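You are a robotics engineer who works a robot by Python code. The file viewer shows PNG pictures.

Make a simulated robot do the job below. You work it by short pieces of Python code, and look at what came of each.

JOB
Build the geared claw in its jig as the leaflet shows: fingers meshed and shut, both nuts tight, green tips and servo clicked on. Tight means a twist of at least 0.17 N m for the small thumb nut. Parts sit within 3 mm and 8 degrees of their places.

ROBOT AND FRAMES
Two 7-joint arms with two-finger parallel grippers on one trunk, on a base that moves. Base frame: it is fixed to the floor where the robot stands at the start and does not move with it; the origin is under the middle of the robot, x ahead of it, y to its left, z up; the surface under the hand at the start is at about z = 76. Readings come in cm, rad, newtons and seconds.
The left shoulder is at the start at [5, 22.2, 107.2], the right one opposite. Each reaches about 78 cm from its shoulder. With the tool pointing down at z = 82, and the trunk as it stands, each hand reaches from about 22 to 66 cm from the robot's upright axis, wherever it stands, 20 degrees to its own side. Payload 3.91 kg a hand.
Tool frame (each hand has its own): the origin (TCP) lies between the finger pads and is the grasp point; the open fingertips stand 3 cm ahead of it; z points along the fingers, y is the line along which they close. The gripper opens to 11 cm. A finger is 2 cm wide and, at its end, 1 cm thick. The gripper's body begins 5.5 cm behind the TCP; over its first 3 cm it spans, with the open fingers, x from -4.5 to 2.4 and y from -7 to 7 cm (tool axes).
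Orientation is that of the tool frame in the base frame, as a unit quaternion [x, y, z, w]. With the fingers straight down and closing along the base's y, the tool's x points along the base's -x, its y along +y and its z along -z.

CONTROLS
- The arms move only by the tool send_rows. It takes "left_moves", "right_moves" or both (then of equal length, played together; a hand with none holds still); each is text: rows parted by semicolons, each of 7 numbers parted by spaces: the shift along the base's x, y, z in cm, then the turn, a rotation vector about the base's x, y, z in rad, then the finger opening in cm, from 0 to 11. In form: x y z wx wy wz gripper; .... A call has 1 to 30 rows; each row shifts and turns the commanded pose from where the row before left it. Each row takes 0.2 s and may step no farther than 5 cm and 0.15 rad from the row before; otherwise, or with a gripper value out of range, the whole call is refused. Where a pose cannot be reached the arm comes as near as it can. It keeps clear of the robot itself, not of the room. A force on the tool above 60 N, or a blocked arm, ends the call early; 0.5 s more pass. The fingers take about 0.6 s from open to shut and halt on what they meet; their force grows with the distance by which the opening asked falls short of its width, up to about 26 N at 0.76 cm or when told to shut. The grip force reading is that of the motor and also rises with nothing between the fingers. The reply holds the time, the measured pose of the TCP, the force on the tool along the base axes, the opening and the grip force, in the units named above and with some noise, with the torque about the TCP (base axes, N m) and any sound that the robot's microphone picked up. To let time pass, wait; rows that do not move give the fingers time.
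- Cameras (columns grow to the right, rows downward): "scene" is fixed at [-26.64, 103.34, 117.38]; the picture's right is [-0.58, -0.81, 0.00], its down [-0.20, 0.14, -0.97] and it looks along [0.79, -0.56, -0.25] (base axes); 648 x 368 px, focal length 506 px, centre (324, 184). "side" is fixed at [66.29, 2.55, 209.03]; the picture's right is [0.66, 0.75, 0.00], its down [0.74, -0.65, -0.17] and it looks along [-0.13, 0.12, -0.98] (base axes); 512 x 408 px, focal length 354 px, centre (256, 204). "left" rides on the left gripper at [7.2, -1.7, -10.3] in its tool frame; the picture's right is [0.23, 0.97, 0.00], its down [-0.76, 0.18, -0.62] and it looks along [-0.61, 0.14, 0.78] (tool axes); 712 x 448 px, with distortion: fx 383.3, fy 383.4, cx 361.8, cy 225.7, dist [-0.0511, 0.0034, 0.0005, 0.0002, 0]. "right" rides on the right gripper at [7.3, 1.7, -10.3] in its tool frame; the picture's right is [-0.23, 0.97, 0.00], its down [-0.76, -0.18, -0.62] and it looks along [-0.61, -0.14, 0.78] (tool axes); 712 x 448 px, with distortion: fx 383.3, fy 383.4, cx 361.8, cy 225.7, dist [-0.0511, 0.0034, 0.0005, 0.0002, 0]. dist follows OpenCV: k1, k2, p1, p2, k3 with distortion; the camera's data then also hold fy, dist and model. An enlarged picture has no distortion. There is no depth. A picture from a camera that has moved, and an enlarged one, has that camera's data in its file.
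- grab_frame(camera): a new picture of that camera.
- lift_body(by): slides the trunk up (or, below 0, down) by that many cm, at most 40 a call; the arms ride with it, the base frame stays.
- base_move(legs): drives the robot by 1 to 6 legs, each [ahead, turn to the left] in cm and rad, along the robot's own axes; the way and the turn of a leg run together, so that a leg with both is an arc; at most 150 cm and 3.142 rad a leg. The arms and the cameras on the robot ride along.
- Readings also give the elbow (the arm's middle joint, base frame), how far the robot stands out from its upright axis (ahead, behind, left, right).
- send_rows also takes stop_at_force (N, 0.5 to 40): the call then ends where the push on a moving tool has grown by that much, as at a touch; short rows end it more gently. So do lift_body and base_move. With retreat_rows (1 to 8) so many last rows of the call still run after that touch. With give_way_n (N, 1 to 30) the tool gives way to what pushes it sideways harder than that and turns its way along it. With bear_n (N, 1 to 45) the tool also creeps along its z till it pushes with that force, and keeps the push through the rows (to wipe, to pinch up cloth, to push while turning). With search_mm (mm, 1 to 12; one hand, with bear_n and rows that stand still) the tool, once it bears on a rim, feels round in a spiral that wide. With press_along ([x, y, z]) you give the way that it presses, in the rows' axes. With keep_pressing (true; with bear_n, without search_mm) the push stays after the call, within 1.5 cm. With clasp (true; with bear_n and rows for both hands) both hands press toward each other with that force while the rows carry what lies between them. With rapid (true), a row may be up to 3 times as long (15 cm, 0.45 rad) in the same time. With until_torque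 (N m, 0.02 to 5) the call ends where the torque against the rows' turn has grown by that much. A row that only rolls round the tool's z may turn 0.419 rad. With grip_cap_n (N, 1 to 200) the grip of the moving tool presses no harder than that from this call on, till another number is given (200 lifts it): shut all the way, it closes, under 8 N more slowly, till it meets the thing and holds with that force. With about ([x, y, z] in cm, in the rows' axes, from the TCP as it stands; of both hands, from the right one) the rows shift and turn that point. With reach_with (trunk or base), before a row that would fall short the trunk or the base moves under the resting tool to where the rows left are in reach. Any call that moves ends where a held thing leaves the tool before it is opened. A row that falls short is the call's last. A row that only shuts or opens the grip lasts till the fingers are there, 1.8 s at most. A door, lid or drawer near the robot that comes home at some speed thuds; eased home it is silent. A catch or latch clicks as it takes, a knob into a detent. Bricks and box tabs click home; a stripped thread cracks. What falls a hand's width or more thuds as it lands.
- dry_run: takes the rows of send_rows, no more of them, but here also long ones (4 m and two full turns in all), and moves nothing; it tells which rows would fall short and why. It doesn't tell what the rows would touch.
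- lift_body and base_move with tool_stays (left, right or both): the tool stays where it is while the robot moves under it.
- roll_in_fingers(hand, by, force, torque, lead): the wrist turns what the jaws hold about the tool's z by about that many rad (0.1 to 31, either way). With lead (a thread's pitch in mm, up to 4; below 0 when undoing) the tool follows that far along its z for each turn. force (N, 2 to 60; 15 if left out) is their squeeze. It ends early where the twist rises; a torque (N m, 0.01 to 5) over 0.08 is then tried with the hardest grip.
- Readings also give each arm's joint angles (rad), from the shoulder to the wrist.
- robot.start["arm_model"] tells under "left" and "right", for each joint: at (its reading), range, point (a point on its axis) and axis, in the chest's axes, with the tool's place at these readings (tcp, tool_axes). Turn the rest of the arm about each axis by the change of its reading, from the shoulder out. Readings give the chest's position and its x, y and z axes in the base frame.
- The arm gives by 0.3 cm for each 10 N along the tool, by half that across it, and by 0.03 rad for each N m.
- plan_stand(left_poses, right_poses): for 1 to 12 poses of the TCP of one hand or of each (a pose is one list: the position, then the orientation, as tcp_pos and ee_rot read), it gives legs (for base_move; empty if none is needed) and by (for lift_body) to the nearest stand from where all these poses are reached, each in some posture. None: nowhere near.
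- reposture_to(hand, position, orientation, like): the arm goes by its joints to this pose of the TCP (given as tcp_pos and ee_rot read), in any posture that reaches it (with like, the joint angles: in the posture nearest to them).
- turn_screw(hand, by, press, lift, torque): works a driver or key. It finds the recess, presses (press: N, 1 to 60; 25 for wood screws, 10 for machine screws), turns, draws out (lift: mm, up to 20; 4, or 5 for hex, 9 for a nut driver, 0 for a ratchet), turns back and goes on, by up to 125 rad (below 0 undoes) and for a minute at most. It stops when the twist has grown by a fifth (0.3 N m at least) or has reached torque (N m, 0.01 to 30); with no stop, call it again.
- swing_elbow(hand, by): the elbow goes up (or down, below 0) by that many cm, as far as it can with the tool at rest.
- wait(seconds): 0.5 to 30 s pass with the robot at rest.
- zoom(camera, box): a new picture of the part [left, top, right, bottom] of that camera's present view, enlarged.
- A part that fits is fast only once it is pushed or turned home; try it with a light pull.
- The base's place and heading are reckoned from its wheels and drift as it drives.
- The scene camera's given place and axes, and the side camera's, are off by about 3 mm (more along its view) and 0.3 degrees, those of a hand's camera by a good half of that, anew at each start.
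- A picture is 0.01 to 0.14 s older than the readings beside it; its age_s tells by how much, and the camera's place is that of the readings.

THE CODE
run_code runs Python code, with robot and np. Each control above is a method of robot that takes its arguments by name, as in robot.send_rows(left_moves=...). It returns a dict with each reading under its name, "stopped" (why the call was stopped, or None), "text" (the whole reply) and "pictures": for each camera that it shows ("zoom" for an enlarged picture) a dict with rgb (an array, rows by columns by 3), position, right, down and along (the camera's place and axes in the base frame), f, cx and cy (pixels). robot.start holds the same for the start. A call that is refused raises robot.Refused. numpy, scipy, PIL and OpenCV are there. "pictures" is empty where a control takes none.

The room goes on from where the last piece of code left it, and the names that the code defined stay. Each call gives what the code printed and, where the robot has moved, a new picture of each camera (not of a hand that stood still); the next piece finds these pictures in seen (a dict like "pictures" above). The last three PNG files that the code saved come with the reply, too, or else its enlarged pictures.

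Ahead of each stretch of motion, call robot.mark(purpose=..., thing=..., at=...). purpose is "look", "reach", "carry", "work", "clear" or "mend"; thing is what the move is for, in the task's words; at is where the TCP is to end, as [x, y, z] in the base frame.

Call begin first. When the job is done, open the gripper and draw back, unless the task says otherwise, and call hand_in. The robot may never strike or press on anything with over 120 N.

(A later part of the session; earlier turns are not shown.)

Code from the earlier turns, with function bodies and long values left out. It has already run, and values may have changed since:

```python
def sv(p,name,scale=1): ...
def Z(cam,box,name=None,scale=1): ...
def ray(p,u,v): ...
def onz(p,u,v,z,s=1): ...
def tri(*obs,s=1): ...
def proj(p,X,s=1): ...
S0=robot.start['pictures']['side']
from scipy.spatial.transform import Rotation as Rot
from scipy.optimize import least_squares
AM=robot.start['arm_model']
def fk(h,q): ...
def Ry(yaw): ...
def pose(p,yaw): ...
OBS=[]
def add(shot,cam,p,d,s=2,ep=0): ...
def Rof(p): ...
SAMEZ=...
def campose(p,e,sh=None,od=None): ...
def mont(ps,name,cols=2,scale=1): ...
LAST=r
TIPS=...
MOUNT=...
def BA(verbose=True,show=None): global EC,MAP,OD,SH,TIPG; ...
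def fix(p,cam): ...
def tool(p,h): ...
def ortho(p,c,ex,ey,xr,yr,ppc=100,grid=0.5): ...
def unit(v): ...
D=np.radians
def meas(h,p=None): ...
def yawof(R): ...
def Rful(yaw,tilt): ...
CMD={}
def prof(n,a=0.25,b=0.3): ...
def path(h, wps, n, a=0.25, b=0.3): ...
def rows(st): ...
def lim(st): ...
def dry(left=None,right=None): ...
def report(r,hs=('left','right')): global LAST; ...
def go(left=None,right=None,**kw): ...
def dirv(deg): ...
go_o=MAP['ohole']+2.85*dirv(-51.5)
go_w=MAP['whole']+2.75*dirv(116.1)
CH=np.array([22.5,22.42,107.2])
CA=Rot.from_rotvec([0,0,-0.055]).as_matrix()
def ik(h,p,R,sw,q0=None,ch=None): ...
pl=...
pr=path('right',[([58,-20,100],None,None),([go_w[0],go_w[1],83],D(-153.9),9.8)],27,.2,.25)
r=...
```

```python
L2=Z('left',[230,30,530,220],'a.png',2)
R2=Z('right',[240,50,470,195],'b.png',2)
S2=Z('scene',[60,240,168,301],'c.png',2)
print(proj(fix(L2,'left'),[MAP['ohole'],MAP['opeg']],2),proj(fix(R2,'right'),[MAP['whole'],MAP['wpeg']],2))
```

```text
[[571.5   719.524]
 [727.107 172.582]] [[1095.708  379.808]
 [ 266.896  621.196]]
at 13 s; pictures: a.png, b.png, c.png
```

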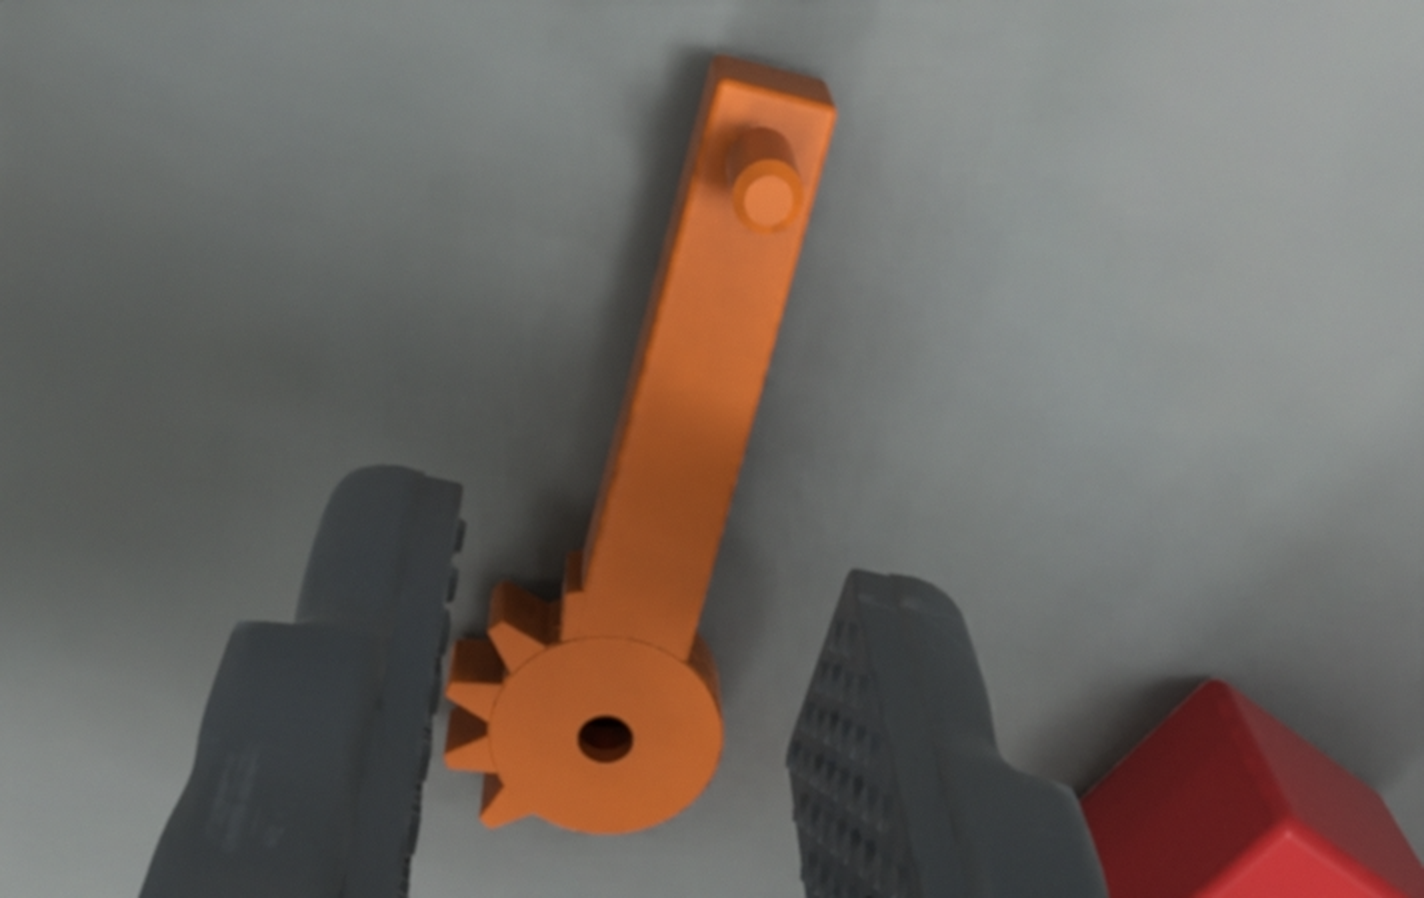

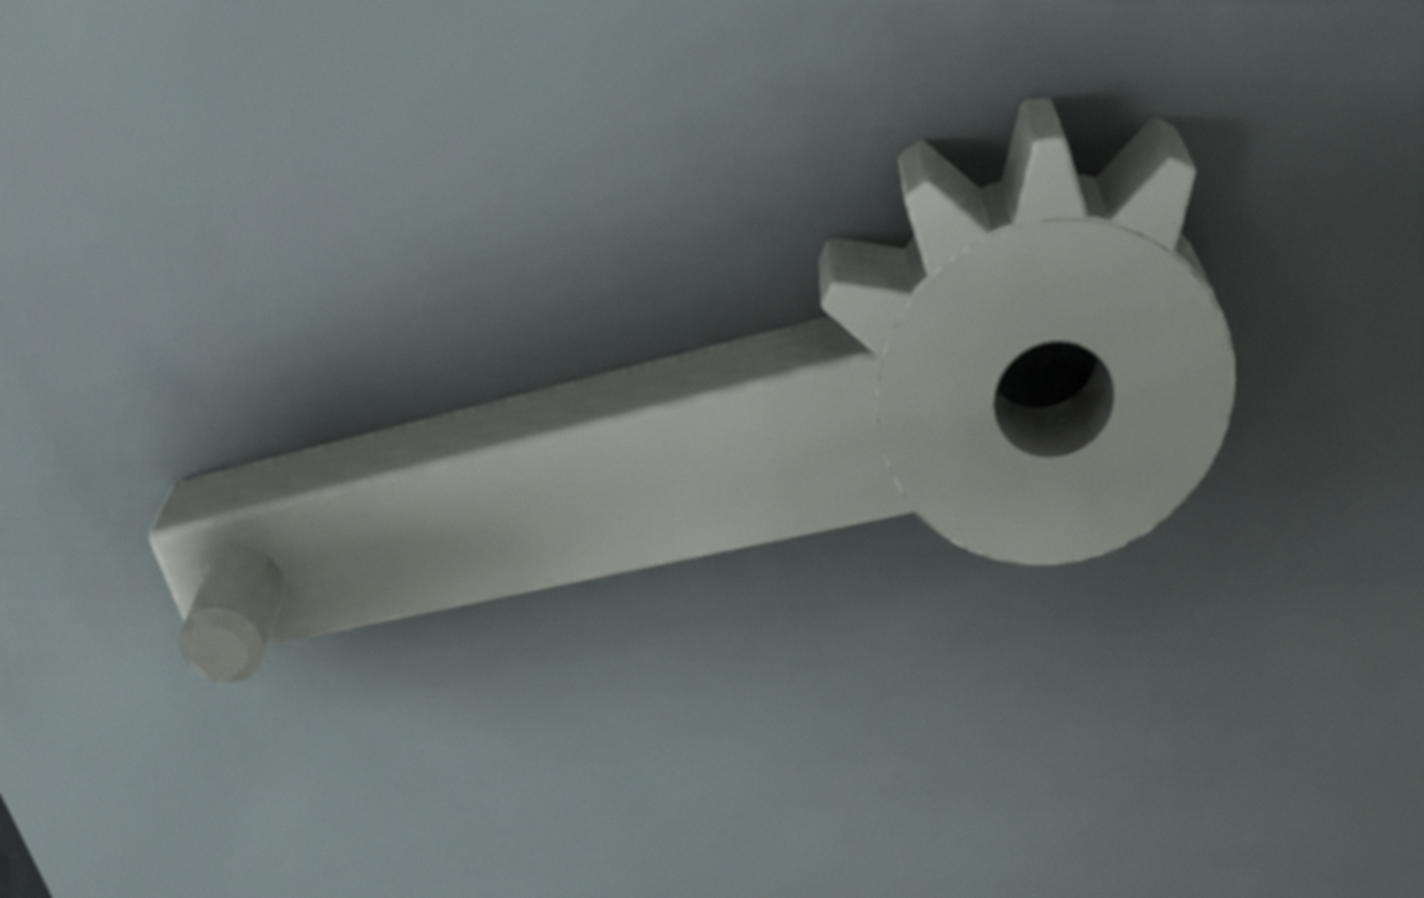

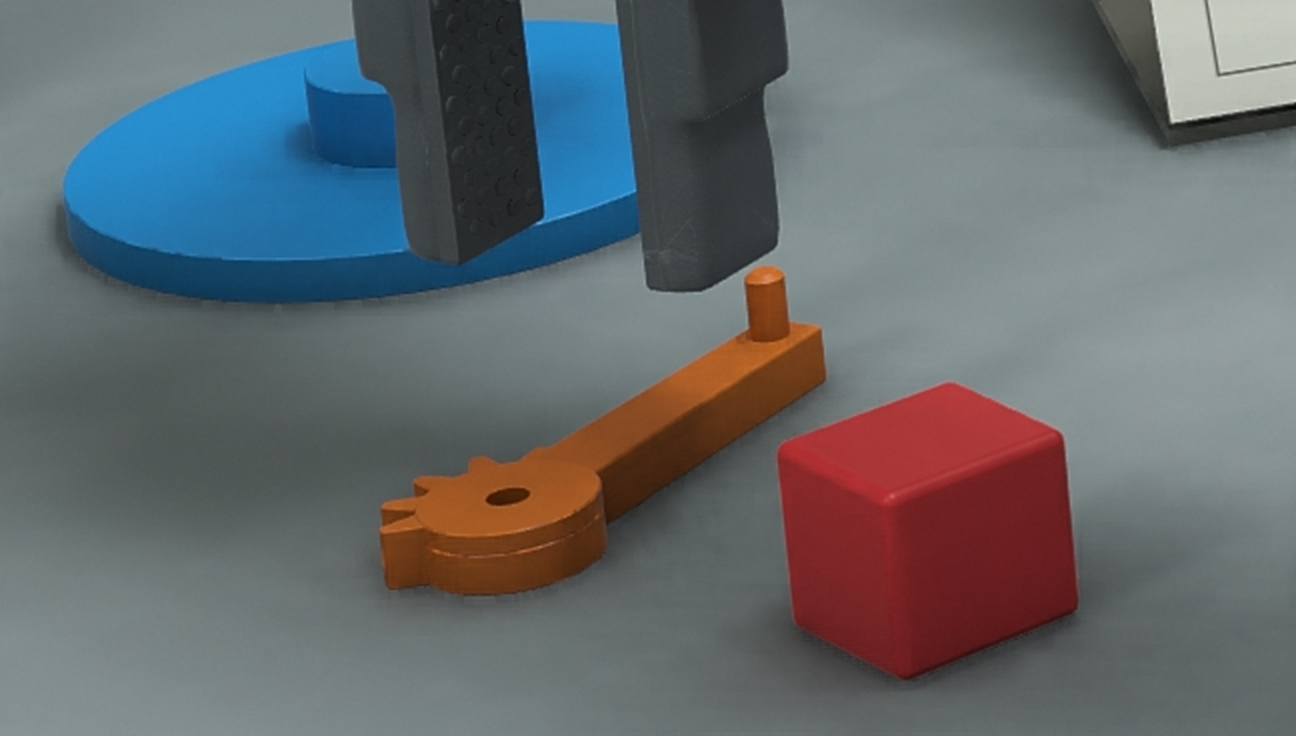

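```python
add('l2','left',L2,dict(ohole=(605,739),opeg=(768,201)),ep=1)
add('r2','right',R2,dict(whole=(1054,399),wpeg=(219,651)),ep=1)
BA(show=['ohole','opeg','whole','wpeg','pinS','pinL','stL','stR','pnl','jnl','c1'])
for a,b in(('pinS','pinL'),('stL','stR'),('pnl','pnr'),('opeg','ohole'),('wpeg','whole')):
    d=MAP[a]-MAP[b]; print(a,b,np.hypot(*d[:2]),np.degrees(np.arctan2(d[1],d[0])))
t,R=meas('left'); P=np.array([[-.96,-1.62,3],[.96,-1.62,3],[-.96,1.62,3]])@R.T+t
print(proj(fix(S2,'scene'),P,2),'obs (459,264),(544,217),(647,290)')
for p,h,d in((L2,'left',dict(ohole=(605,739),opeg=(768,201))),(R2,'right',dict(whole=(1054,399),wpeg=(219,651)))):
    a,b=[onz(fix(p,h),*uv,MAP[n][2],2) for n,uv in d.items()]; print(a,b,np.hypot(*(b-a)[:2]),np.degrees(np.arctan2((b-a)[1],(b-a)[0])))
```

```text
rms 0.6025991663169391 od [ 0.634 -0.424 -0.002] [0.079 0.073 0.001] tip [-0.036  0.054  0.016] [ 0.3  0.5 -0.   0.1 -0.5 -0.  -0.1  0.8  0.2 -0.1  0.4 -0.   0.1  0.2  0.1 -0.1]
scene [-0.218  0.266 -0.047] [-0.258  0.107 -0.233] +- [0.137 0.108 0.122] [0.044 0.067 0.033]
side [ 0.33  -0.108 -0.316] [ 0.075  0.066 -0.011] +- [0.161 0.191 0.104] [0.082 0.069 0.067]
left [-0.115  0.119 -0.396] [-0.022  0.133  0.024] +- [0.024 0.04  0.067] [0.082 0.071 0.061]
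right [0.077 0.173 0.224] [ 0.293  0.099 -0.127] +- [0.025 0.039 0.067] [0.088 0.075 0.06 ]
l0 [ 0.052 -0.064  0.034] [-0.04  -0.039  0.006]
l1 [ 0.009 -0.06   0.006] [ 0.017  0.007 -0.008]
l2 [ 0.041 -0.006  0.001] [ 0.001 -0.023 -0.019]
r0 [-0.059  0.042  0.05 ] [-0.056  0.041  0.008]
r1 [-0.071  0.067 -0.046] [0.115 0.113 0.082]
r2 [ 0.021 -0.001 -0.038] [-0.012 -0.023 -0.027]
c1 [57.375 40.54  76.309] [0.046 0.042 0.083]
jnl [45.826 27.913 76.581] [0.045 0.043 0.083]
ohole [66.173 86.625 76.835] [0.061 0.064 0.083]
opeg [70.066 81.75  77.908] [0.057 0.059 0.083]
pinL [53.002 18.641 79.231] [0.043 0.041 0.083]
pinS [53.202 21.837 78.022] [0.043 0.041 0.083]
pnl [50.617 25.216 77.392] [0.043 0.041 0.083]
stL [57.54  23.561 80.151] [0.043 0.041 0.083]
stR [57.073 16.359 80.148] [0.043 0.042 0.083]
whole [ 59.495 -47.186  76.835] [0.062 0.064 0.085]
wpeg [ 56.712 -41.594  77.906] [0.063 0.058 0.083]
pinS pinL 3.2029163615562526 86.42209805417015
stL stR 7.217057027697056 86.2906070654001
pnl pnr 9.566896841043052 86.35741410030272
opeg ohole 6.238954977958738 -51.38955041673681
wpeg whole 6.24617269273903 116.45448149420167
[[467.544 249.906]
 [551.119 202.873]
 [647.473 273.175]] obs (459,264),(544,217),(647,290)
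[66.12  86.624 76.835] [70.018 81.759 77.908] 6.233945975691036 -51.289585128907646
[ 59.462 -47.193  76.835] [ 56.651 -41.588  77.906] 6.270797283332511 116.64023962940763
at 13 s; pictures: none, as the robot has not moved
```

```python
R2a=Z('right',[180,150,298,224]); R2b=Z('right',[445,95,563,169])
def enh(p,g=0.6):
    a=np.asarray(p['rgb']).astype(float); lo,hi=np.percentile(a,[0.5,99.5]); return (255*np.clip((a-lo)/(hi-lo),0,1)**g).astype('uint8')
mont([enh(R2a,1),enh(R2b,1)],'a.png')
print(LAST['left_grip_width'],LAST['right_grip_width'])
```

```text
3.2 9.8
at 13 s; pictures: a.png
```

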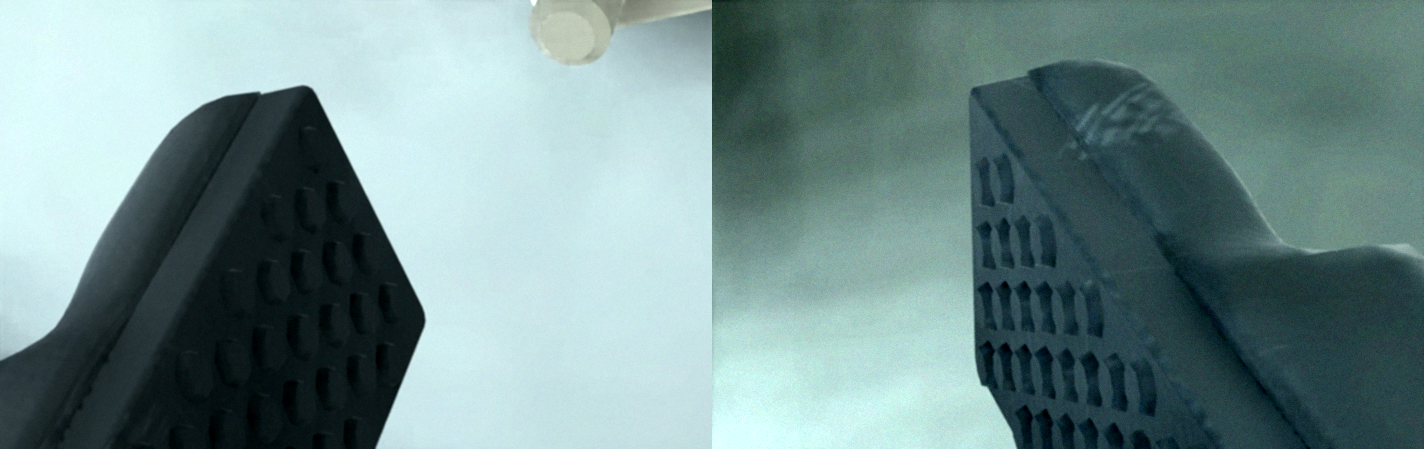

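```python
TIPS={h:[t+(11.0,) for t in TIPS[h]] for h in TIPS}
TIPS['left']+=[(L2,463/2,484/2,1,-1,3.2),(L2,852/2,568/2,1,1,3.2),(L2,786/2,765/2,-1,1,3.2)]
TIPS['right']+=[(R2a,311,84,1,-1,9.8),(R2a,427,320,-1,-1,9.8),(R2b,257,88,1,1,9.8),(R2b,263,364,-1,1,9.8)]
STIP=[('l2',L2,S2,[(459,264,-1,-1),(544,217,1,-1),(647,290,-1,1)],3.2)]
DIST=[('pinS','pinL',3.2,.015),('stL','stR',7.2,.015),('h1','h2',7.2,.015)]
def BA(verbose=True,show=None):
    global EC,OD,MAP,SH,TIPG
    names=sorted({o[3] for o in OBS if len({x[0] for x in OBS if x[3]==o[3]})>1})
    shots=sorted({o[0] for o in OBS if o[1] in('left','right')}); cams=['scene','side','left','right']
    ob=[o for o in OBS if o[3] in names]
    X0=np.array([MAP[n] if n in MAP else tri(*[(o[2],o[4],o[5]) for o in ob if o[3]==n])[0] for n in names])
    K=30+6*len(shots)
    x0=np.r_[np.zeros(K),X0.ravel()]
    groups={}
    for o in ob: groups.setdefault(o[0],[]).append(o)
    G={s:(np.array([names.index(k[3]) for k in g]),np.array([[k[2]['f'],k[2]['cx'],k[2]['cy'],k[4],k[5]] for k in g])) for s,g in groups.items()}
    def res(x):
        E=x[:24].reshape(4,6); od=x[24:27]; tg=x[27:30]; S=x[30:K].reshape(-1,6); X=x[K:].reshape(-1,3); out=[]
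        for s,g in groups.items():
            cam=g[0][1]; hand=cam in('left','right')
            o,R=campose(g[0][2],E[cams.index(cam)],S[shots.index(s)] if hand else None,None if (hand and g[0][6]) else od)
            idx,a=G[s]; c=(X[idx]-o)@R
            sg=np.sqrt(0.5**2+(0.012*a[:,0]/c[:,2])**2)[:,None]
            out+=list(((c[:,:2]/c[:,2:]*a[:,:1]+a[:,1:3]-a[:,3:5])/sg).ravel())
        for i in range(4): out+=list(E[i]/(np.array([.3,.3,.6,.0052,.0052,.0052])*(1 if i<2 else .55)))
        out+=list(od/np.array([1.5,1.5,.03]))+list((S/np.array([.06,.06,.06,.0015,.0015,.0015])).ravel())
        for gz in SAMEZ:
            z=[X[names.index(n),2] for n in gz if n in names]
            if len(z)>1: out+=list((np.array(z)-np.mean(z))/0.015)
        for a,b,d,sg in DIST: out.append((np.hypot(*(X[names.index(a)]-X[names.index(b)])[:2])-d)/sg)
        out+=list(tg/np.array([.15,.15,.05]))
        tip=lambda sx,sy,g: np.array([sx*(1+tg[0]),sy*(g/2+tg[1]),3+tg[2]])
        for sh,hp,sp,pts,g in STIP:
            h='left' if sh[0]=='l' else 'right'
            o,R=campose(hp,np.zeros(6),S[shots.index(sh)]); R=R@Rof(MOUNT[h]).T; t=o-R@MOUNT[h]['position']
            o2,R2_=campose(sp,E[0],None,od)
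            for u,v,sx,sy in pts:
                c=(t+R@tip(sx,sy,g)-o2)@R2_; out+=[(c[0]/c[2]*sp['f']+sp['cx']-u/2),(c[1]/c[2]*sp['f']+sp['cy']-v/2)]
        for h in TIPS:
            o,R=campose(MOUNT[h],E[cams.index(h)])
            for p,u,v,sx,sy,g in TIPS[h]:
                c=(tip(sx,sy,g)-o)@R; k=p['f']/2300
                out+=[(c[0]/c[2]*p['f']+p['cx']-u)/2.5/k,(c[1]/c[2]*p['f']+p['cy']-v)/4/k]
        return np.array(out)
    s=least_squares(res,x0,x_scale='jac'); x=s.x
    sd=np.sqrt(np.diag(np.linalg.inv(s.jac.T@s.jac)))
    EC=dict(zip(cams,x[:24].reshape(4,6))); OD=x[24:27]; TIPG=x[27:30]; SH=dict(zip(shots,x[30:K].reshape(-1,6))); MAP=dict(zip(names,x[K:].reshape(-1,3)))
    if verbose:
        print('rms',np.sqrt(np.mean(s.fun**2)),'od',OD,'tip',TIPG,sd[27:30],s.fun[-36:].round(1))
        for i,c in enumerate(cams): print(c,EC[c][:3],np.degrees(EC[c][3:]),'+-',sd[6*i:6*i+3],np.degrees(sd[6*i+3:6*i+6]))
        for k in SH: print(k,SH[k][:3],np.degrees(SH[k][3:]))
        for i,n in enumerate(names):
            if show is None or n in show: print(n,MAP[n],sd[K+3*i:][:3])
        i=0
        for sh,g in groups.items():
            for k in g:
                if np.hypot(*s.fun[i:i+2])>2.5: print('outlier',sh,k[3],s.fun[i:i+2])
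                i+=2
BA(show=['ohole','opeg','whole','wpeg','pinS','pinL','stL','stR','pnl','jnl','c1'])
for p,h,d in((L2,'left',dict(ohole=(605,739),opeg=(768,201))),(R2,'right',dict(whole=(1054,399),wpeg=(219,651)))):
    a,b=[onz(fix(p,h),*uv,MAP[n][2],2) for n,uv in d.items()]; print(a,b,np.hypot(*(b-a)[:2]),np.degrees(np.arctan2((b-a)[1],(b-a)[0])))
```

```text
rms 0.6136012425239027 od [ 0.728 -0.417 -0.002] tip [-0.021  0.102  0.024] [0.007 0.01  0.047] [ 0.   0.2  0.3 -0.4  0.6 -0.5  0.4  0.   0.4  0.  -0.5 -0.5 -0.1  0.8 -0.7  0.1  0.1 -0.1 -0.1 -0.3  0.3  0.9 -0.2  0.2  0.1  0.7  0.1  0.5 -0.3
  0.6 -0.3  0.3  0.1  0.4  0.8 -3.2]
scene [-0.135  0.16  -0.049] [-0.244  0.102 -0.226] +- [0.132 0.101 0.116] [0.044 0.066 0.032]
side [ 0.291 -0.167 -0.377] [ 0.078  0.059 -0.015] +- [0.16  0.189 0.097] [0.081 0.068 0.065]
left [-0.106  0.114 -0.523] [-0.054  0.121  0.006] +- [0.021 0.038 0.051] [0.08  0.069 0.06 ]
right [0.074 0.186 0.093] [ 0.245  0.102 -0.122] +- [0.023 0.038 0.048] [0.086 0.074 0.056]
l0 [ 0.061 -0.058  0.035] [-0.036 -0.045  0.   ]
l1 [ 0.069 -0.068  0.007] [ 0.019 -0.036 -0.019]
l2 [-0.013  0.007 -0.033] [ 0.     0.005 -0.022]
r0 [-0.064  0.039  0.057] [-0.058  0.06   0.011]
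r1 [-0.04   0.056 -0.046] [0.101 0.074 0.074]
r2 [-0.016  0.006 -0.018] [-0.008  0.003 -0.029]
c1 [57.398 40.509 76.468] [0.043 0.041 0.064]
jnl [45.856 27.892 76.736] [0.042 0.042 0.065]
ohole [66.202 86.56  76.988] [0.058 0.058 0.065]
opeg [70.085 81.697 78.064] [0.055 0.055 0.064]
pinL [53.024 18.628 79.385] [0.041 0.04  0.066]
pinS [53.225 21.822 78.177] [0.041 0.04  0.066]
pnl [50.643 25.198 77.547] [0.041 0.04  0.065]
stL [57.559 23.54  80.306] [0.041 0.04  0.065]
stR [57.092 16.35  80.304] [0.042 0.04  0.065]
whole [ 59.511 -47.161  76.988] [0.061 0.061 0.067]
wpeg [ 56.732 -41.573  78.06 ] [0.062 0.056 0.065]
[66.201 86.554 76.988] [70.091 81.703 78.064] 6.218128904282219 -51.2721712262517
[ 59.531 -47.17   76.988] [ 56.728 -41.578  78.06 ] 6.255570943508323 116.62004158243496
at 13 s; pictures: none, as the robot has not moved
```

```python
def sync(h):
    t,R=meas(h); y=yawof(R); c=CMD[h]; y=c['yaw']+((y-c['yaw']+np.pi)%(2*np.pi)-np.pi)
    w=Rot.from_matrix(R@Ry(y).T).as_rotvec()
    CMD[h]=dict(p=t,yaw=y,tilt=w[:2],g=c['g'])
Z2=np.zeros(2)
def hold(st,g=None,n=1): return st+[dict(st[-1],g=st[-1]['g'] if g is None else g)]*n
def at(p): return [round(float(x),2) for x in p]
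sync('left');sync('right')
a=np.array([66.2,86.555,79.15])+2.85*dirv(-51.3); b=np.array([59.53,-47.17,79.15])+2.75*dirv(116.6)
pl=hold(path('left',[(a,D(128.7),2.3,Z2)],6),0); pr=hold(path('right',[(b,D(-153.45),9.2,Z2)],6),0)
robot.mark(purpose='reach',thing='orange finger (left hand) and white finger (right hand)',at=at(a))
r=go(pl,pr)
L3=Z('left',[230,50,530,260],'a.png',2); R3=Z('right',[220,80,500,256],'b.png',2); S3=Z('scene',[60,240,168,301],'c.png',2)
```

```text
t 15.9 stopped: None | left joints allow a turn about the tool's z of: [1.571, -4.363] / right joints allow a turn about the tool's z of: [4.014, -1.92] | chest [22.55, 22.3, 107.08]
  left cmd [67.982 84.331 79.15 ] 128.70 cam [68.01  84.349 79.255] 128.59 [0.005 0.005] read [68.13, 84.21, 79.39] 
     F [0.4, -0.1, 0.2] T [-0.01, 0.02, -0.02] grip 1.14 25.6 elbow [44.3, 69.52, 105.89] q [1.552, 1.131, -2.046, 0.649, -1.175, 1.265, -1.381]
  right cmd [ 58.299 -44.711  79.15 ] -153.45 cam [ 58.101 -44.733  79.182] -153.32 [ 0.001 -0.001] read [58.05, -44.82, 79.02] 
     F [0.1, -0.4, -0.3] T [0.0, 0.0, -0.08] grip 7.98 25.8 elbow [35.7, -28.32, 106.25] q [1.524, 1.26, -1.936, 0.801, -1.286, 1.269, -1.019]
at 16 s; pictures: scene, right, left, side, a.png, b.png, c.png
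```

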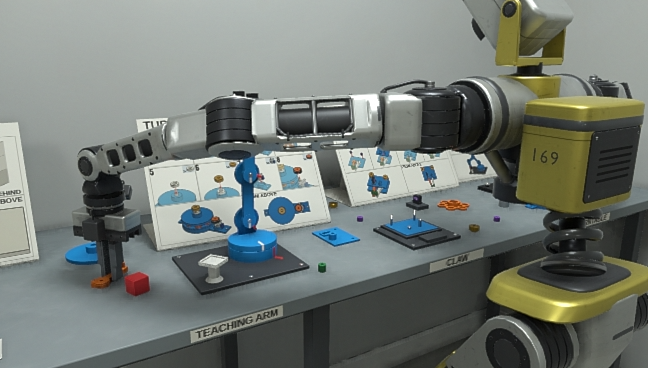

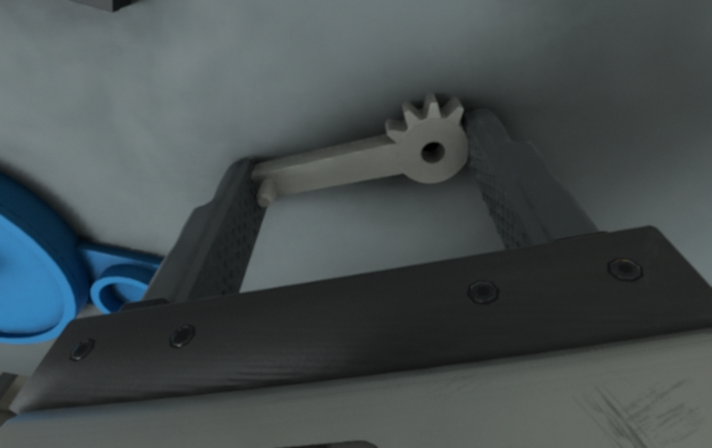

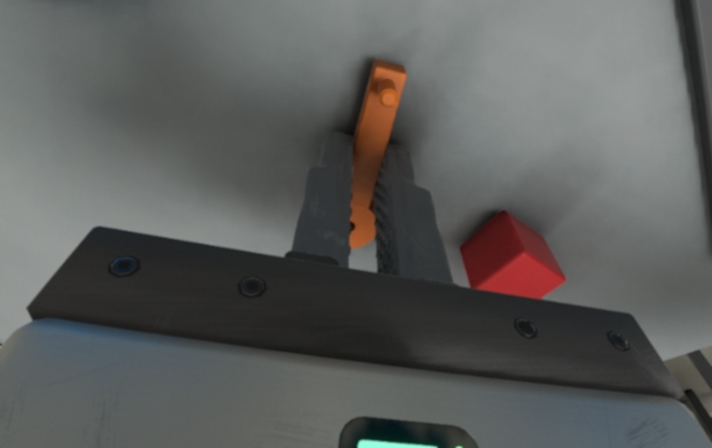

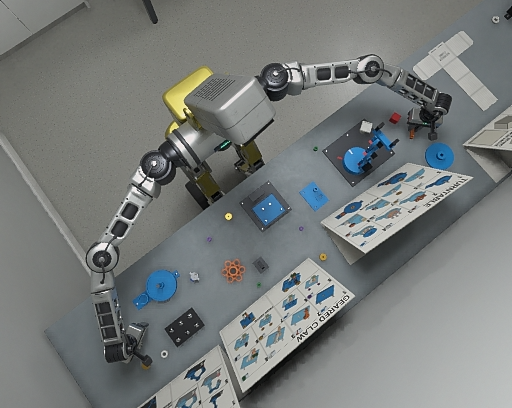

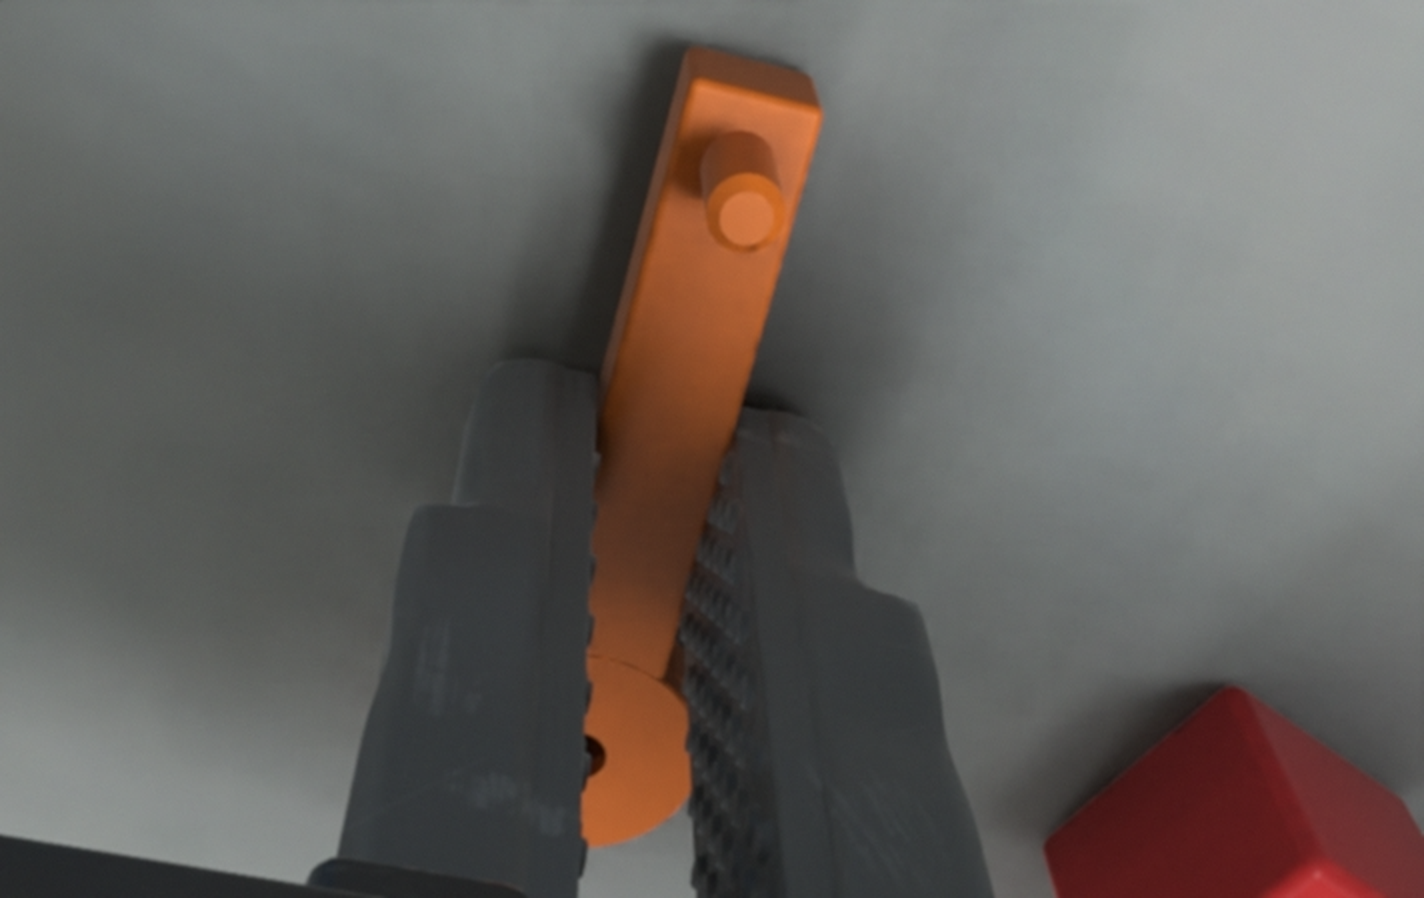

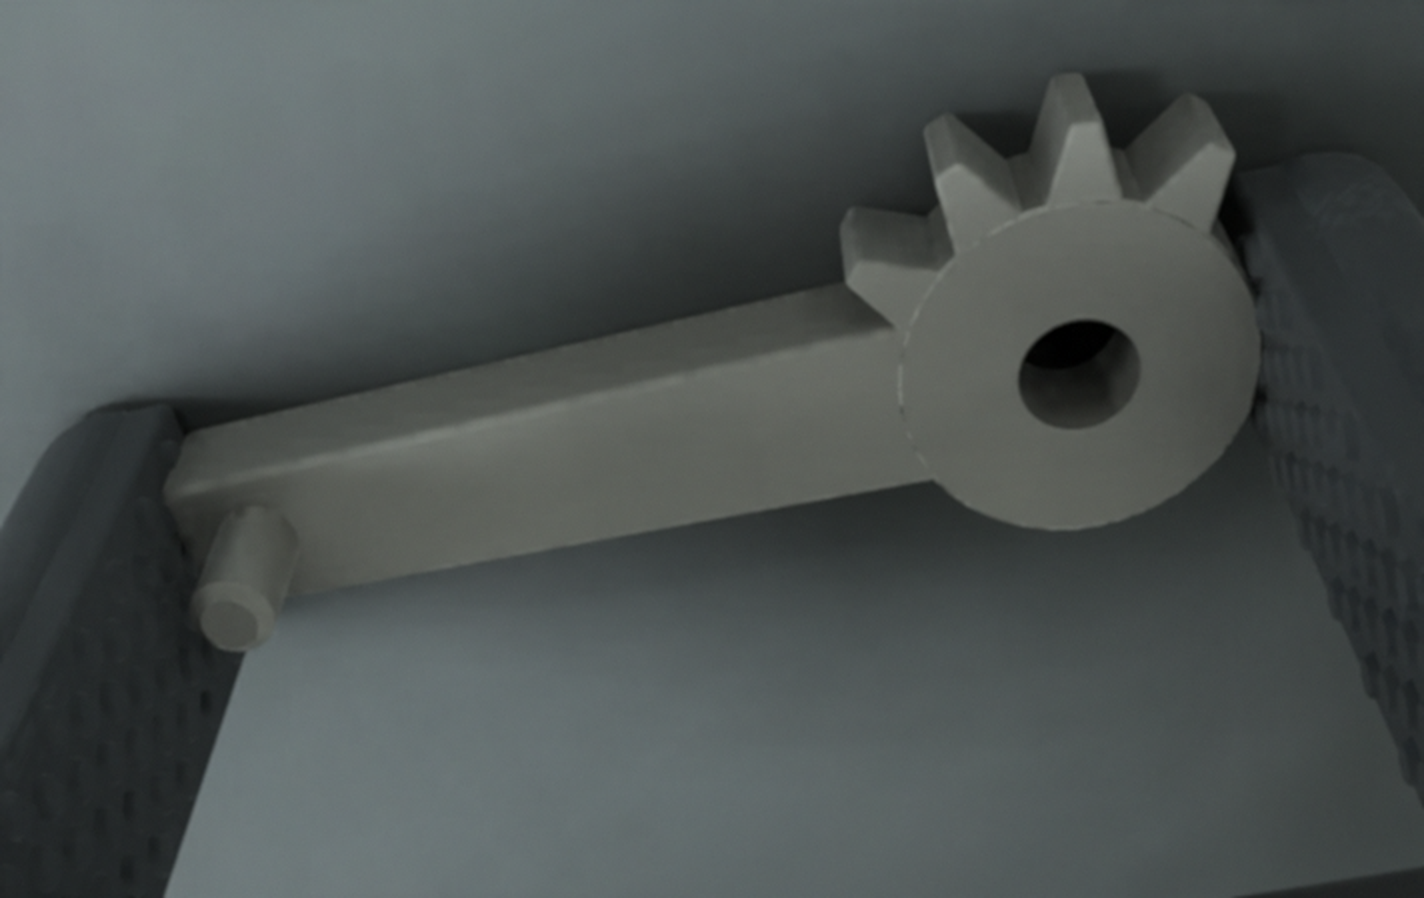

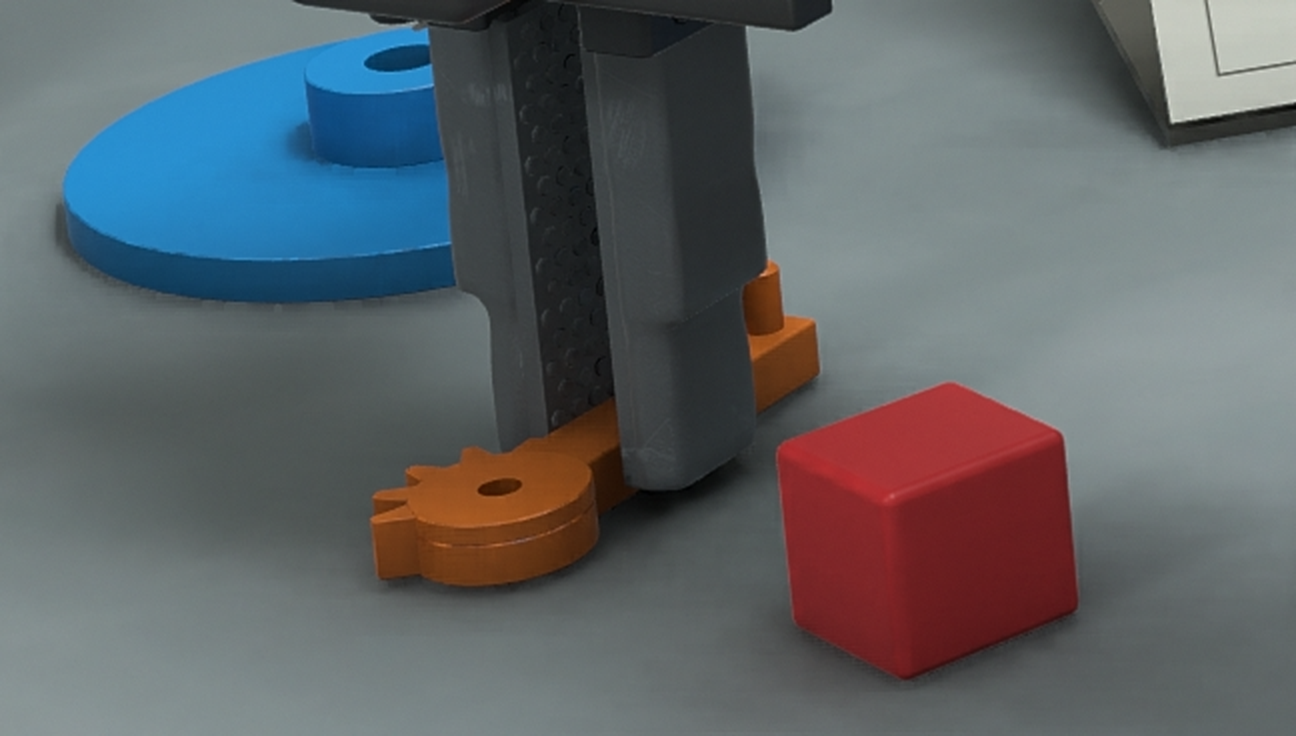

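```python
def pnp(p,obj,uv,x0,s=2,tiltsig=0.02,zsig=0.2):
    obj=np.array(obj,float); uv=np.array(uv,float)
    def pose_(x): return Rot.from_rotvec([x[4],x[5],0]).as_matrix()@Rot.from_rotvec([0,0,x[3]]).as_matrix()
    def f(x): return np.r_[(proj(p,obj@pose_(x).T+x[:3],s)-uv).ravel()/1.5,x[4:6]/tiltsig,(x[2]-x0[2])/zsig]
    r=least_squares(f,np.r_[x0,0,0]); return r.x,r.fun.round(1)
pt=tool(R3,'right'); a=onz(pt,1080,374,2.19,2); b=onz(pt,229,623,2.19-1.07,2); print('white in tool',a,b,np.hypot(*(b-a)[:2]),np.degrees(np.arctan2((b-a)[1],(b-a)[0])))
print('world',onz(fix(R3,'right'),1080,374,76.99,2),onz(fix(R3,'right'),229,623,78.06,2))
pt=tool(L3,'left'); b=onz(pt,746,219,2.2-1.07,2); c1=onz(pt,692,77,2.2,2);c2=onz(pt,823,109,2.2,2); e=onz(pt,606,755,2.2,2); print('orange peg',b,c1,c2,'hole +y rim',e)
print([onz(pt,*uv,2.2,2) for uv in[(590,655),(664,683),(690,790),(640,836),(585,847)]])
print('scene hole',onz(fix(S3,'scene'),500,487,76.99,2),onz(fix(S2,'scene'),508,496,76.99,2))
for ch in (0,10,15):
  print('trunk',ch)
  for p,yw in [([50.5,57,92+ch*.5],60),([48,44,92+ch*.5],40),([48,33,92+ch*.5],20),([50.4,21.6,88],3.65),([50.4,21.6,80.8],3.65)]:
    print(p,yw)
    for sw in(0,20,40):
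        s=ik('left',p,Ry(D(yw)),D(sw),ch=CH+[0,0,ch])
        if s: print('  ',sw,s[0].round(2),'margin %.2f'%s[1],s[2].round(1),'dist %.1f'%np.linalg.norm(s[2]-[60.4,56.3,min(109.9,s[2][2])]))
```

```text
white in tool [0.104 2.787 2.19 ] [ 0.084 -3.538  1.12 ] 6.324866135916022 -90.18185372475885
world [ 59.446 -47.18   76.99 ] [ 56.591 -41.535  78.06 ]
orange peg [ 3.372 -0.006  1.13 ] [ 3.98  -0.549  2.2  ] [3.982 0.511 2.2  ] hole +y rim [-2.733  0.273  2.2  ]
[array([-1.536, -0.157,  2.2  ]), array([-1.702,  0.635,  2.2  ]), array([-2.993,  1.237,  2.2  ]), array([-3.742,  0.874,  2.2  ]), array([-4.033,  0.33 ,  2.2  ])]
scene hole [66.595 86.589 76.99 ] [66.195 86.564 76.99 ]
trunk 0
[50.5, 57, 92.0] 60
   0 [ 1.23  1.75 -1.1   2.38 -1.43  1.62 -1.39] margin 0.13 [ 27.3  74.1 109.3] dist 37.6
   20 [-2.69  1.15  2.66  2.38 -1.3   1.3  -1.46] margin -1.54 [ 26.9  72.  118.2] dist 37.9
   40 [-2.95  0.86  2.73  2.38 -1.13  0.99 -1.58] margin -1.80 [ 28.2  67.4 126.1] dist 37.7
[48, 44, 92.0] 40
[48, 33, 92.0] 20
   0 [ 1.65  0.73 -1.47  2.48 -1.41  1.62 -0.98] margin 0.03 [ 53.1  61.4 109.3] dist 8.9
   20 [ 2.08  0.7  -1.88  2.48 -1.3   1.29 -1.05] margin 0.03 [ 51.   60.7 118.4] dist 13.5
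   40 [ 2.44  0.54 -2.21  2.48 -1.15  0.98 -1.17] margin 0.03 [ 47.4  57.4 126.4] dist 21.1
[50.4, 21.6, 88] 3.65
   0 [ 1.57  0.29 -1.58  2.15 -1.58  1.57 -1.17] margin 0.36 [ 58.1  49.4 107.1] dist 7.3
   20 [ 1.88  0.25 -1.84  2.15 -1.41  1.26 -1.19] margin 0.36 [ 57.1  48.4 115.6] dist 10.3
   40 [ 2.16  0.14 -2.07  2.15 -1.21  0.96 -1.28] margin 0.36 [ 54.   45.3 123. ] dist 18.3
[50.4, 21.6, 80.8] 3.65
   0 [ 1.45  0.29 -1.74  2.11 -1.78  1.46 -1.18] margin 0.40 [ 57.9  49.3 103.3] dist 7.5
   20 [ 1.74  0.2  -1.99  2.11 -1.62  1.16 -1.13] margin 0.40 [ 58.1  46.9 111.5] dist 9.8
   40 [ 2.    0.05 -2.2   2.11 -1.45  0.85 -1.15] margin 0.36 [ 56.2  42.7 118.6] dist 16.7
trunk 10
[50.5, 57, 97.0] 60
   0 [-1.46  1.4   1.42  2.39 -1.62  1.55 -1.39] margin -0.31 [ 27.3  74.1 116.5] dist 38.2
   20 [-2.73  1.24  2.52  2.39 -1.5   1.23 -1.4 ] margin -1.58 [ 28.4  73.  125.6] dist 39.3
   40 [-3.09  0.96  2.71  2.39 -1.35  0.9  -1.45] margin -1.94 [ 31.1  69.2 133.5] dist 39.8
[48, 44, 97.0] 40
[48, 33, 97.0] 20
   0 [ 1.55  0.73 -1.6   2.5  -1.62  1.56 -0.97] margin 0.02 [ 53.2  61.4 116.5] dist 11.1
   20 [ 1.96  0.66 -2.    2.5  -1.52  1.22 -0.97] margin 0.02 [ 52.8  59.7 125.8] dist 18.0
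   40 [ 2.28  0.48 -2.3   2.5  -1.41  0.89 -1.01] margin 0.02 [ 50.8  55.5 133.9] dist 25.9
[50.4, 21.6, 88] 3.65
   0 [ 1.4   0.28 -1.79  2.08 -1.85  1.42 -1.18] margin 0.43 [ 57.7  49.1 111.8] dist 7.9
   20 [ 1.69  0.18 -2.04  2.08 -1.7   1.12 -1.12] margin 0.43 [ 58.4  46.3 119.7] dist 14.2
   40 [ 1.94  0.02 -2.25  2.08 -1.54  0.82 -1.1 ] margin 0.31 [ 56.9  41.7 126.7] dist 22.5
[50.4, 21.6, 80.8] 3.65
   0 [ 1.28  0.26 -1.92  1.96 -2.01  1.31 -1.21] margin 0.55 [ 56.8  48.5 108.1] dist 8.6
   20 [ 1.54  0.12 -2.17  1.96 -1.86  1.03 -1.09] margin 0.39 [ 58.5  44.7 115.1] dist 12.8
   40 [ 1.75 -0.06 -2.38  1.96 -1.73  0.75 -1.01] margin 0.19 [ 57.9  39.5 121.2] dist 20.4
trunk 15
[50.5, 57, 99.5] 60
   0 [-1.24  1.39  1.11  2.38 -1.71  1.52 -1.39] margin -0.09 [ 27.3  74.1 120.2] dist 39.0
   20 [-2.76  1.3   2.47  2.38 -1.59  1.19 -1.37] margin -1.61 [ 29.2  73.3 129.1] dist 40.4
   40 [ 3.1   1.02  2.71  2.38 -1.47  0.87 -1.38] margin -0.15 [ 32.5  70.  137. ] dist 41.2
[48, 44, 99.5] 40
[48, 33, 99.5] 20
   0 [ 1.49  0.73 -1.67  2.49 -1.73  1.52 -0.98] margin 0.03 [ 53.1  61.4 120.1] dist 13.6
   20 [ 1.89  0.63 -2.05  2.49 -1.64  1.19 -0.94] margin 0.03 [ 53.6  59.2 129.3] dist 20.7
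   40 [ 2.2   0.44 -2.34  2.49 -1.54  0.86 -0.93] margin 0.03 [ 52.4  54.5 137.3] dist 28.6
[50.4, 21.6, 88] 3.65
   0 [ 1.32  0.26 -1.88  2.   -1.96  1.34 -1.2 ] margin 0.51 [ 57.1  48.7 114.2] dist 9.3
   20 [ 1.58  0.14 -2.14  2.   -1.82  1.06 -1.1 ] margin 0.43 [ 58.5  45.2 121.5] dist 16.2
   40 [ 1.81 -0.04 -2.34  2.   -1.67  0.77 -1.03] margin 0.22 [ 57.7  40.1 127.9] dist 24.3
[50.4, 21.6, 80.8] 3.65
   0 [ 1.19  0.23 -1.99  1.84 -2.09  1.22 -1.23] margin 0.57 [ 56.   47.8 110.6] dist 9.6
   20 [ 1.43  0.09 -2.25  1.84 -1.95  0.97 -1.1 ] margin 0.32 [ 58.   43.7 116.7] dist 14.5
   40 [ 1.62 -0.11 -2.46  1.84 -1.82  0.7  -0.98] margin 0.10 [ 57.9  38.3 122.1] dist 21.9
at 16 s; pictures: none, as the robot has not moved
```

```python
robot.mark(purpose='carry',thing='orange finger and white finger',at=[68.0,84.3,92.2])
r=robot.lift_body(by=13)
for h in CMD: CMD[h]['p']=CMD[h]['p']+[0,0,13]
report(r); CH=CH+[0,0,13]
pl=path('left',[([55,72,90],None,None),([49.5,57,88],None,None),([48,41,88],D(40),None)],19,.25,.25)
pr=path('right',[([56,-25,91.5],None,None),([52,-2,89],D(-115),None)],19,.25,.25)
r=dry(pl,pr)
```

```text
t 17.4 stopped: the held thing left the tool; the commanded pose is now the measured one | stopped: the held thing left the tool; the commanded pose is now the measured one | chest [22.54, 22.29, 114.09]
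  left cmd [67.982 84.331 92.15 ] 128.70 cam [68.032 84.352 86.676] 128.65 [0.005 0.005] read [68.19, 84.31, 86.83] 
     F [-0.6, -0.9, 0.0] T [-0.02, -0.01, 0.02] grip 0.0 20.2 elbow [44.36, 69.6, 113.19] q [1.585, 1.127, -2.094, 0.649, -1.15, 1.271, -1.386]
  right cmd [ 58.299 -44.711  92.15 ] -153.45 cam [ 58.298 -44.781  86.549] -153.31 [ 0.002 -0.001] read [58.23, -44.6, 86.33] 
     F [0.2, -0.2, -0.4] T [0.03, -0.01, 0.0] grip 7.98 25.4 elbow [35.49, -28.53, 113.26] q [1.531, 1.262, -1.92, 0.806, -1.302, 1.285, -1.012]
limits [(np.float64(3.33), np.float64(0.1)), (np.float64(2.79), np.float64(0.043))]
every row is in reach
at 17 s; pictures: scene, right, left, side
```

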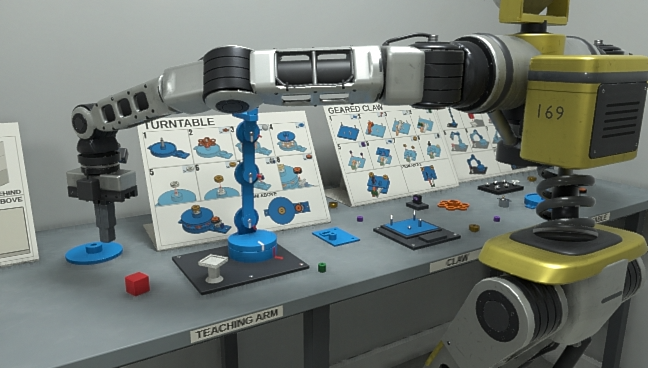

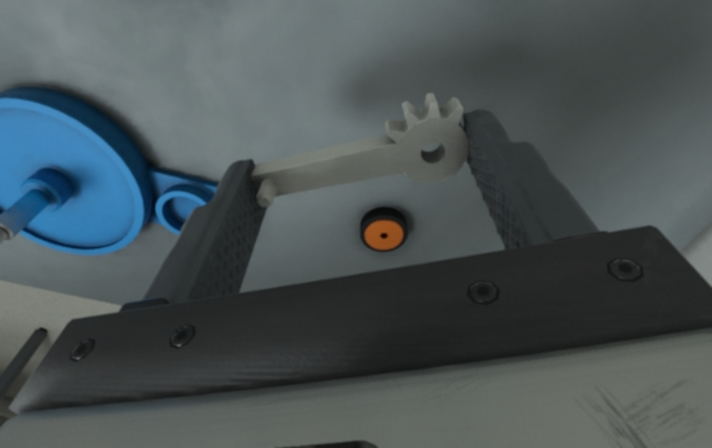

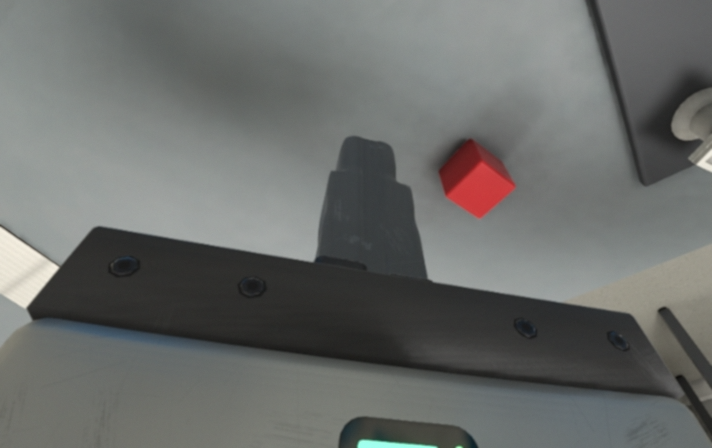

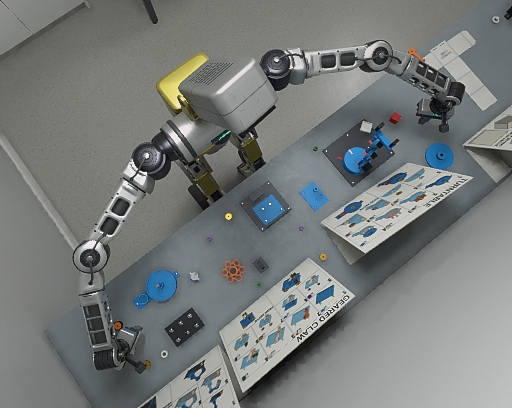

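```python
CH=np.array([22.5,22.42,114.4]); sync('left'); sync('right'); CMD['left']['g']=0
PO2=Z('side',[380,25,450,81],'a.png',2)
Z('side',[340,0,512,137],'b.png',2)
Z('scene',[0,250,160,368],'c.png',1)
print(onz(fix(S0,'side'),412,52,77), LAST['text'])
```

```text
[ 44.628 108.296  77.   ] time_s: 17.4
left_tcp_pos: [68.19, 84.31, 86.83]
left_ee_rot: [0.901, -0.434, 0.001, -0.003]
left_force: [-0.6, -0.9, 0.0]
left_torque: [-0.02, -0.01, 0.02]
left_grip_width: 0.0
left_finger_force: 20.2
left_joint angles: [1.585, 1.127, -2.094, 0.649, -1.15, 1.271, -1.386]
left_elbow: [44.36, 69.6, 113.19]
right_tcp_pos: [58.23, -44.6, 86.33]
right_ee_rot: [0.973, 0.23, 0.0, 0.0]
right_force: [0.2, -0.2, -0.4]
right_torque: [0.03, -0.01, 0.0]
right_grip_width: 7.98
right_finger_force: 25.4
right_joint angles: [1.531, 1.262, -1.92, 0.806, -1.302, 1.285, -1.012]
right_elbow: [35.49, -28.53, 113.26]
trunk travel left (down, up): [-38.1, 10.1]
robot x, y, heading: [22.54, 22.57, -0.055]
stands out: [50.9, 29.3, 69.9, 70.9]
chest position: [22.54, 22.29, 114.09]
chest axes: [[0.9985, -0.0553, 0.0005], [0.0553, 0.9985, 0.0], [-0.0005, 0.0, 1.0]]
stopped: the held thing left the tool; the commanded pose is now the measured one
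at 17 s; pictures: a.png, b.png, c.png
```

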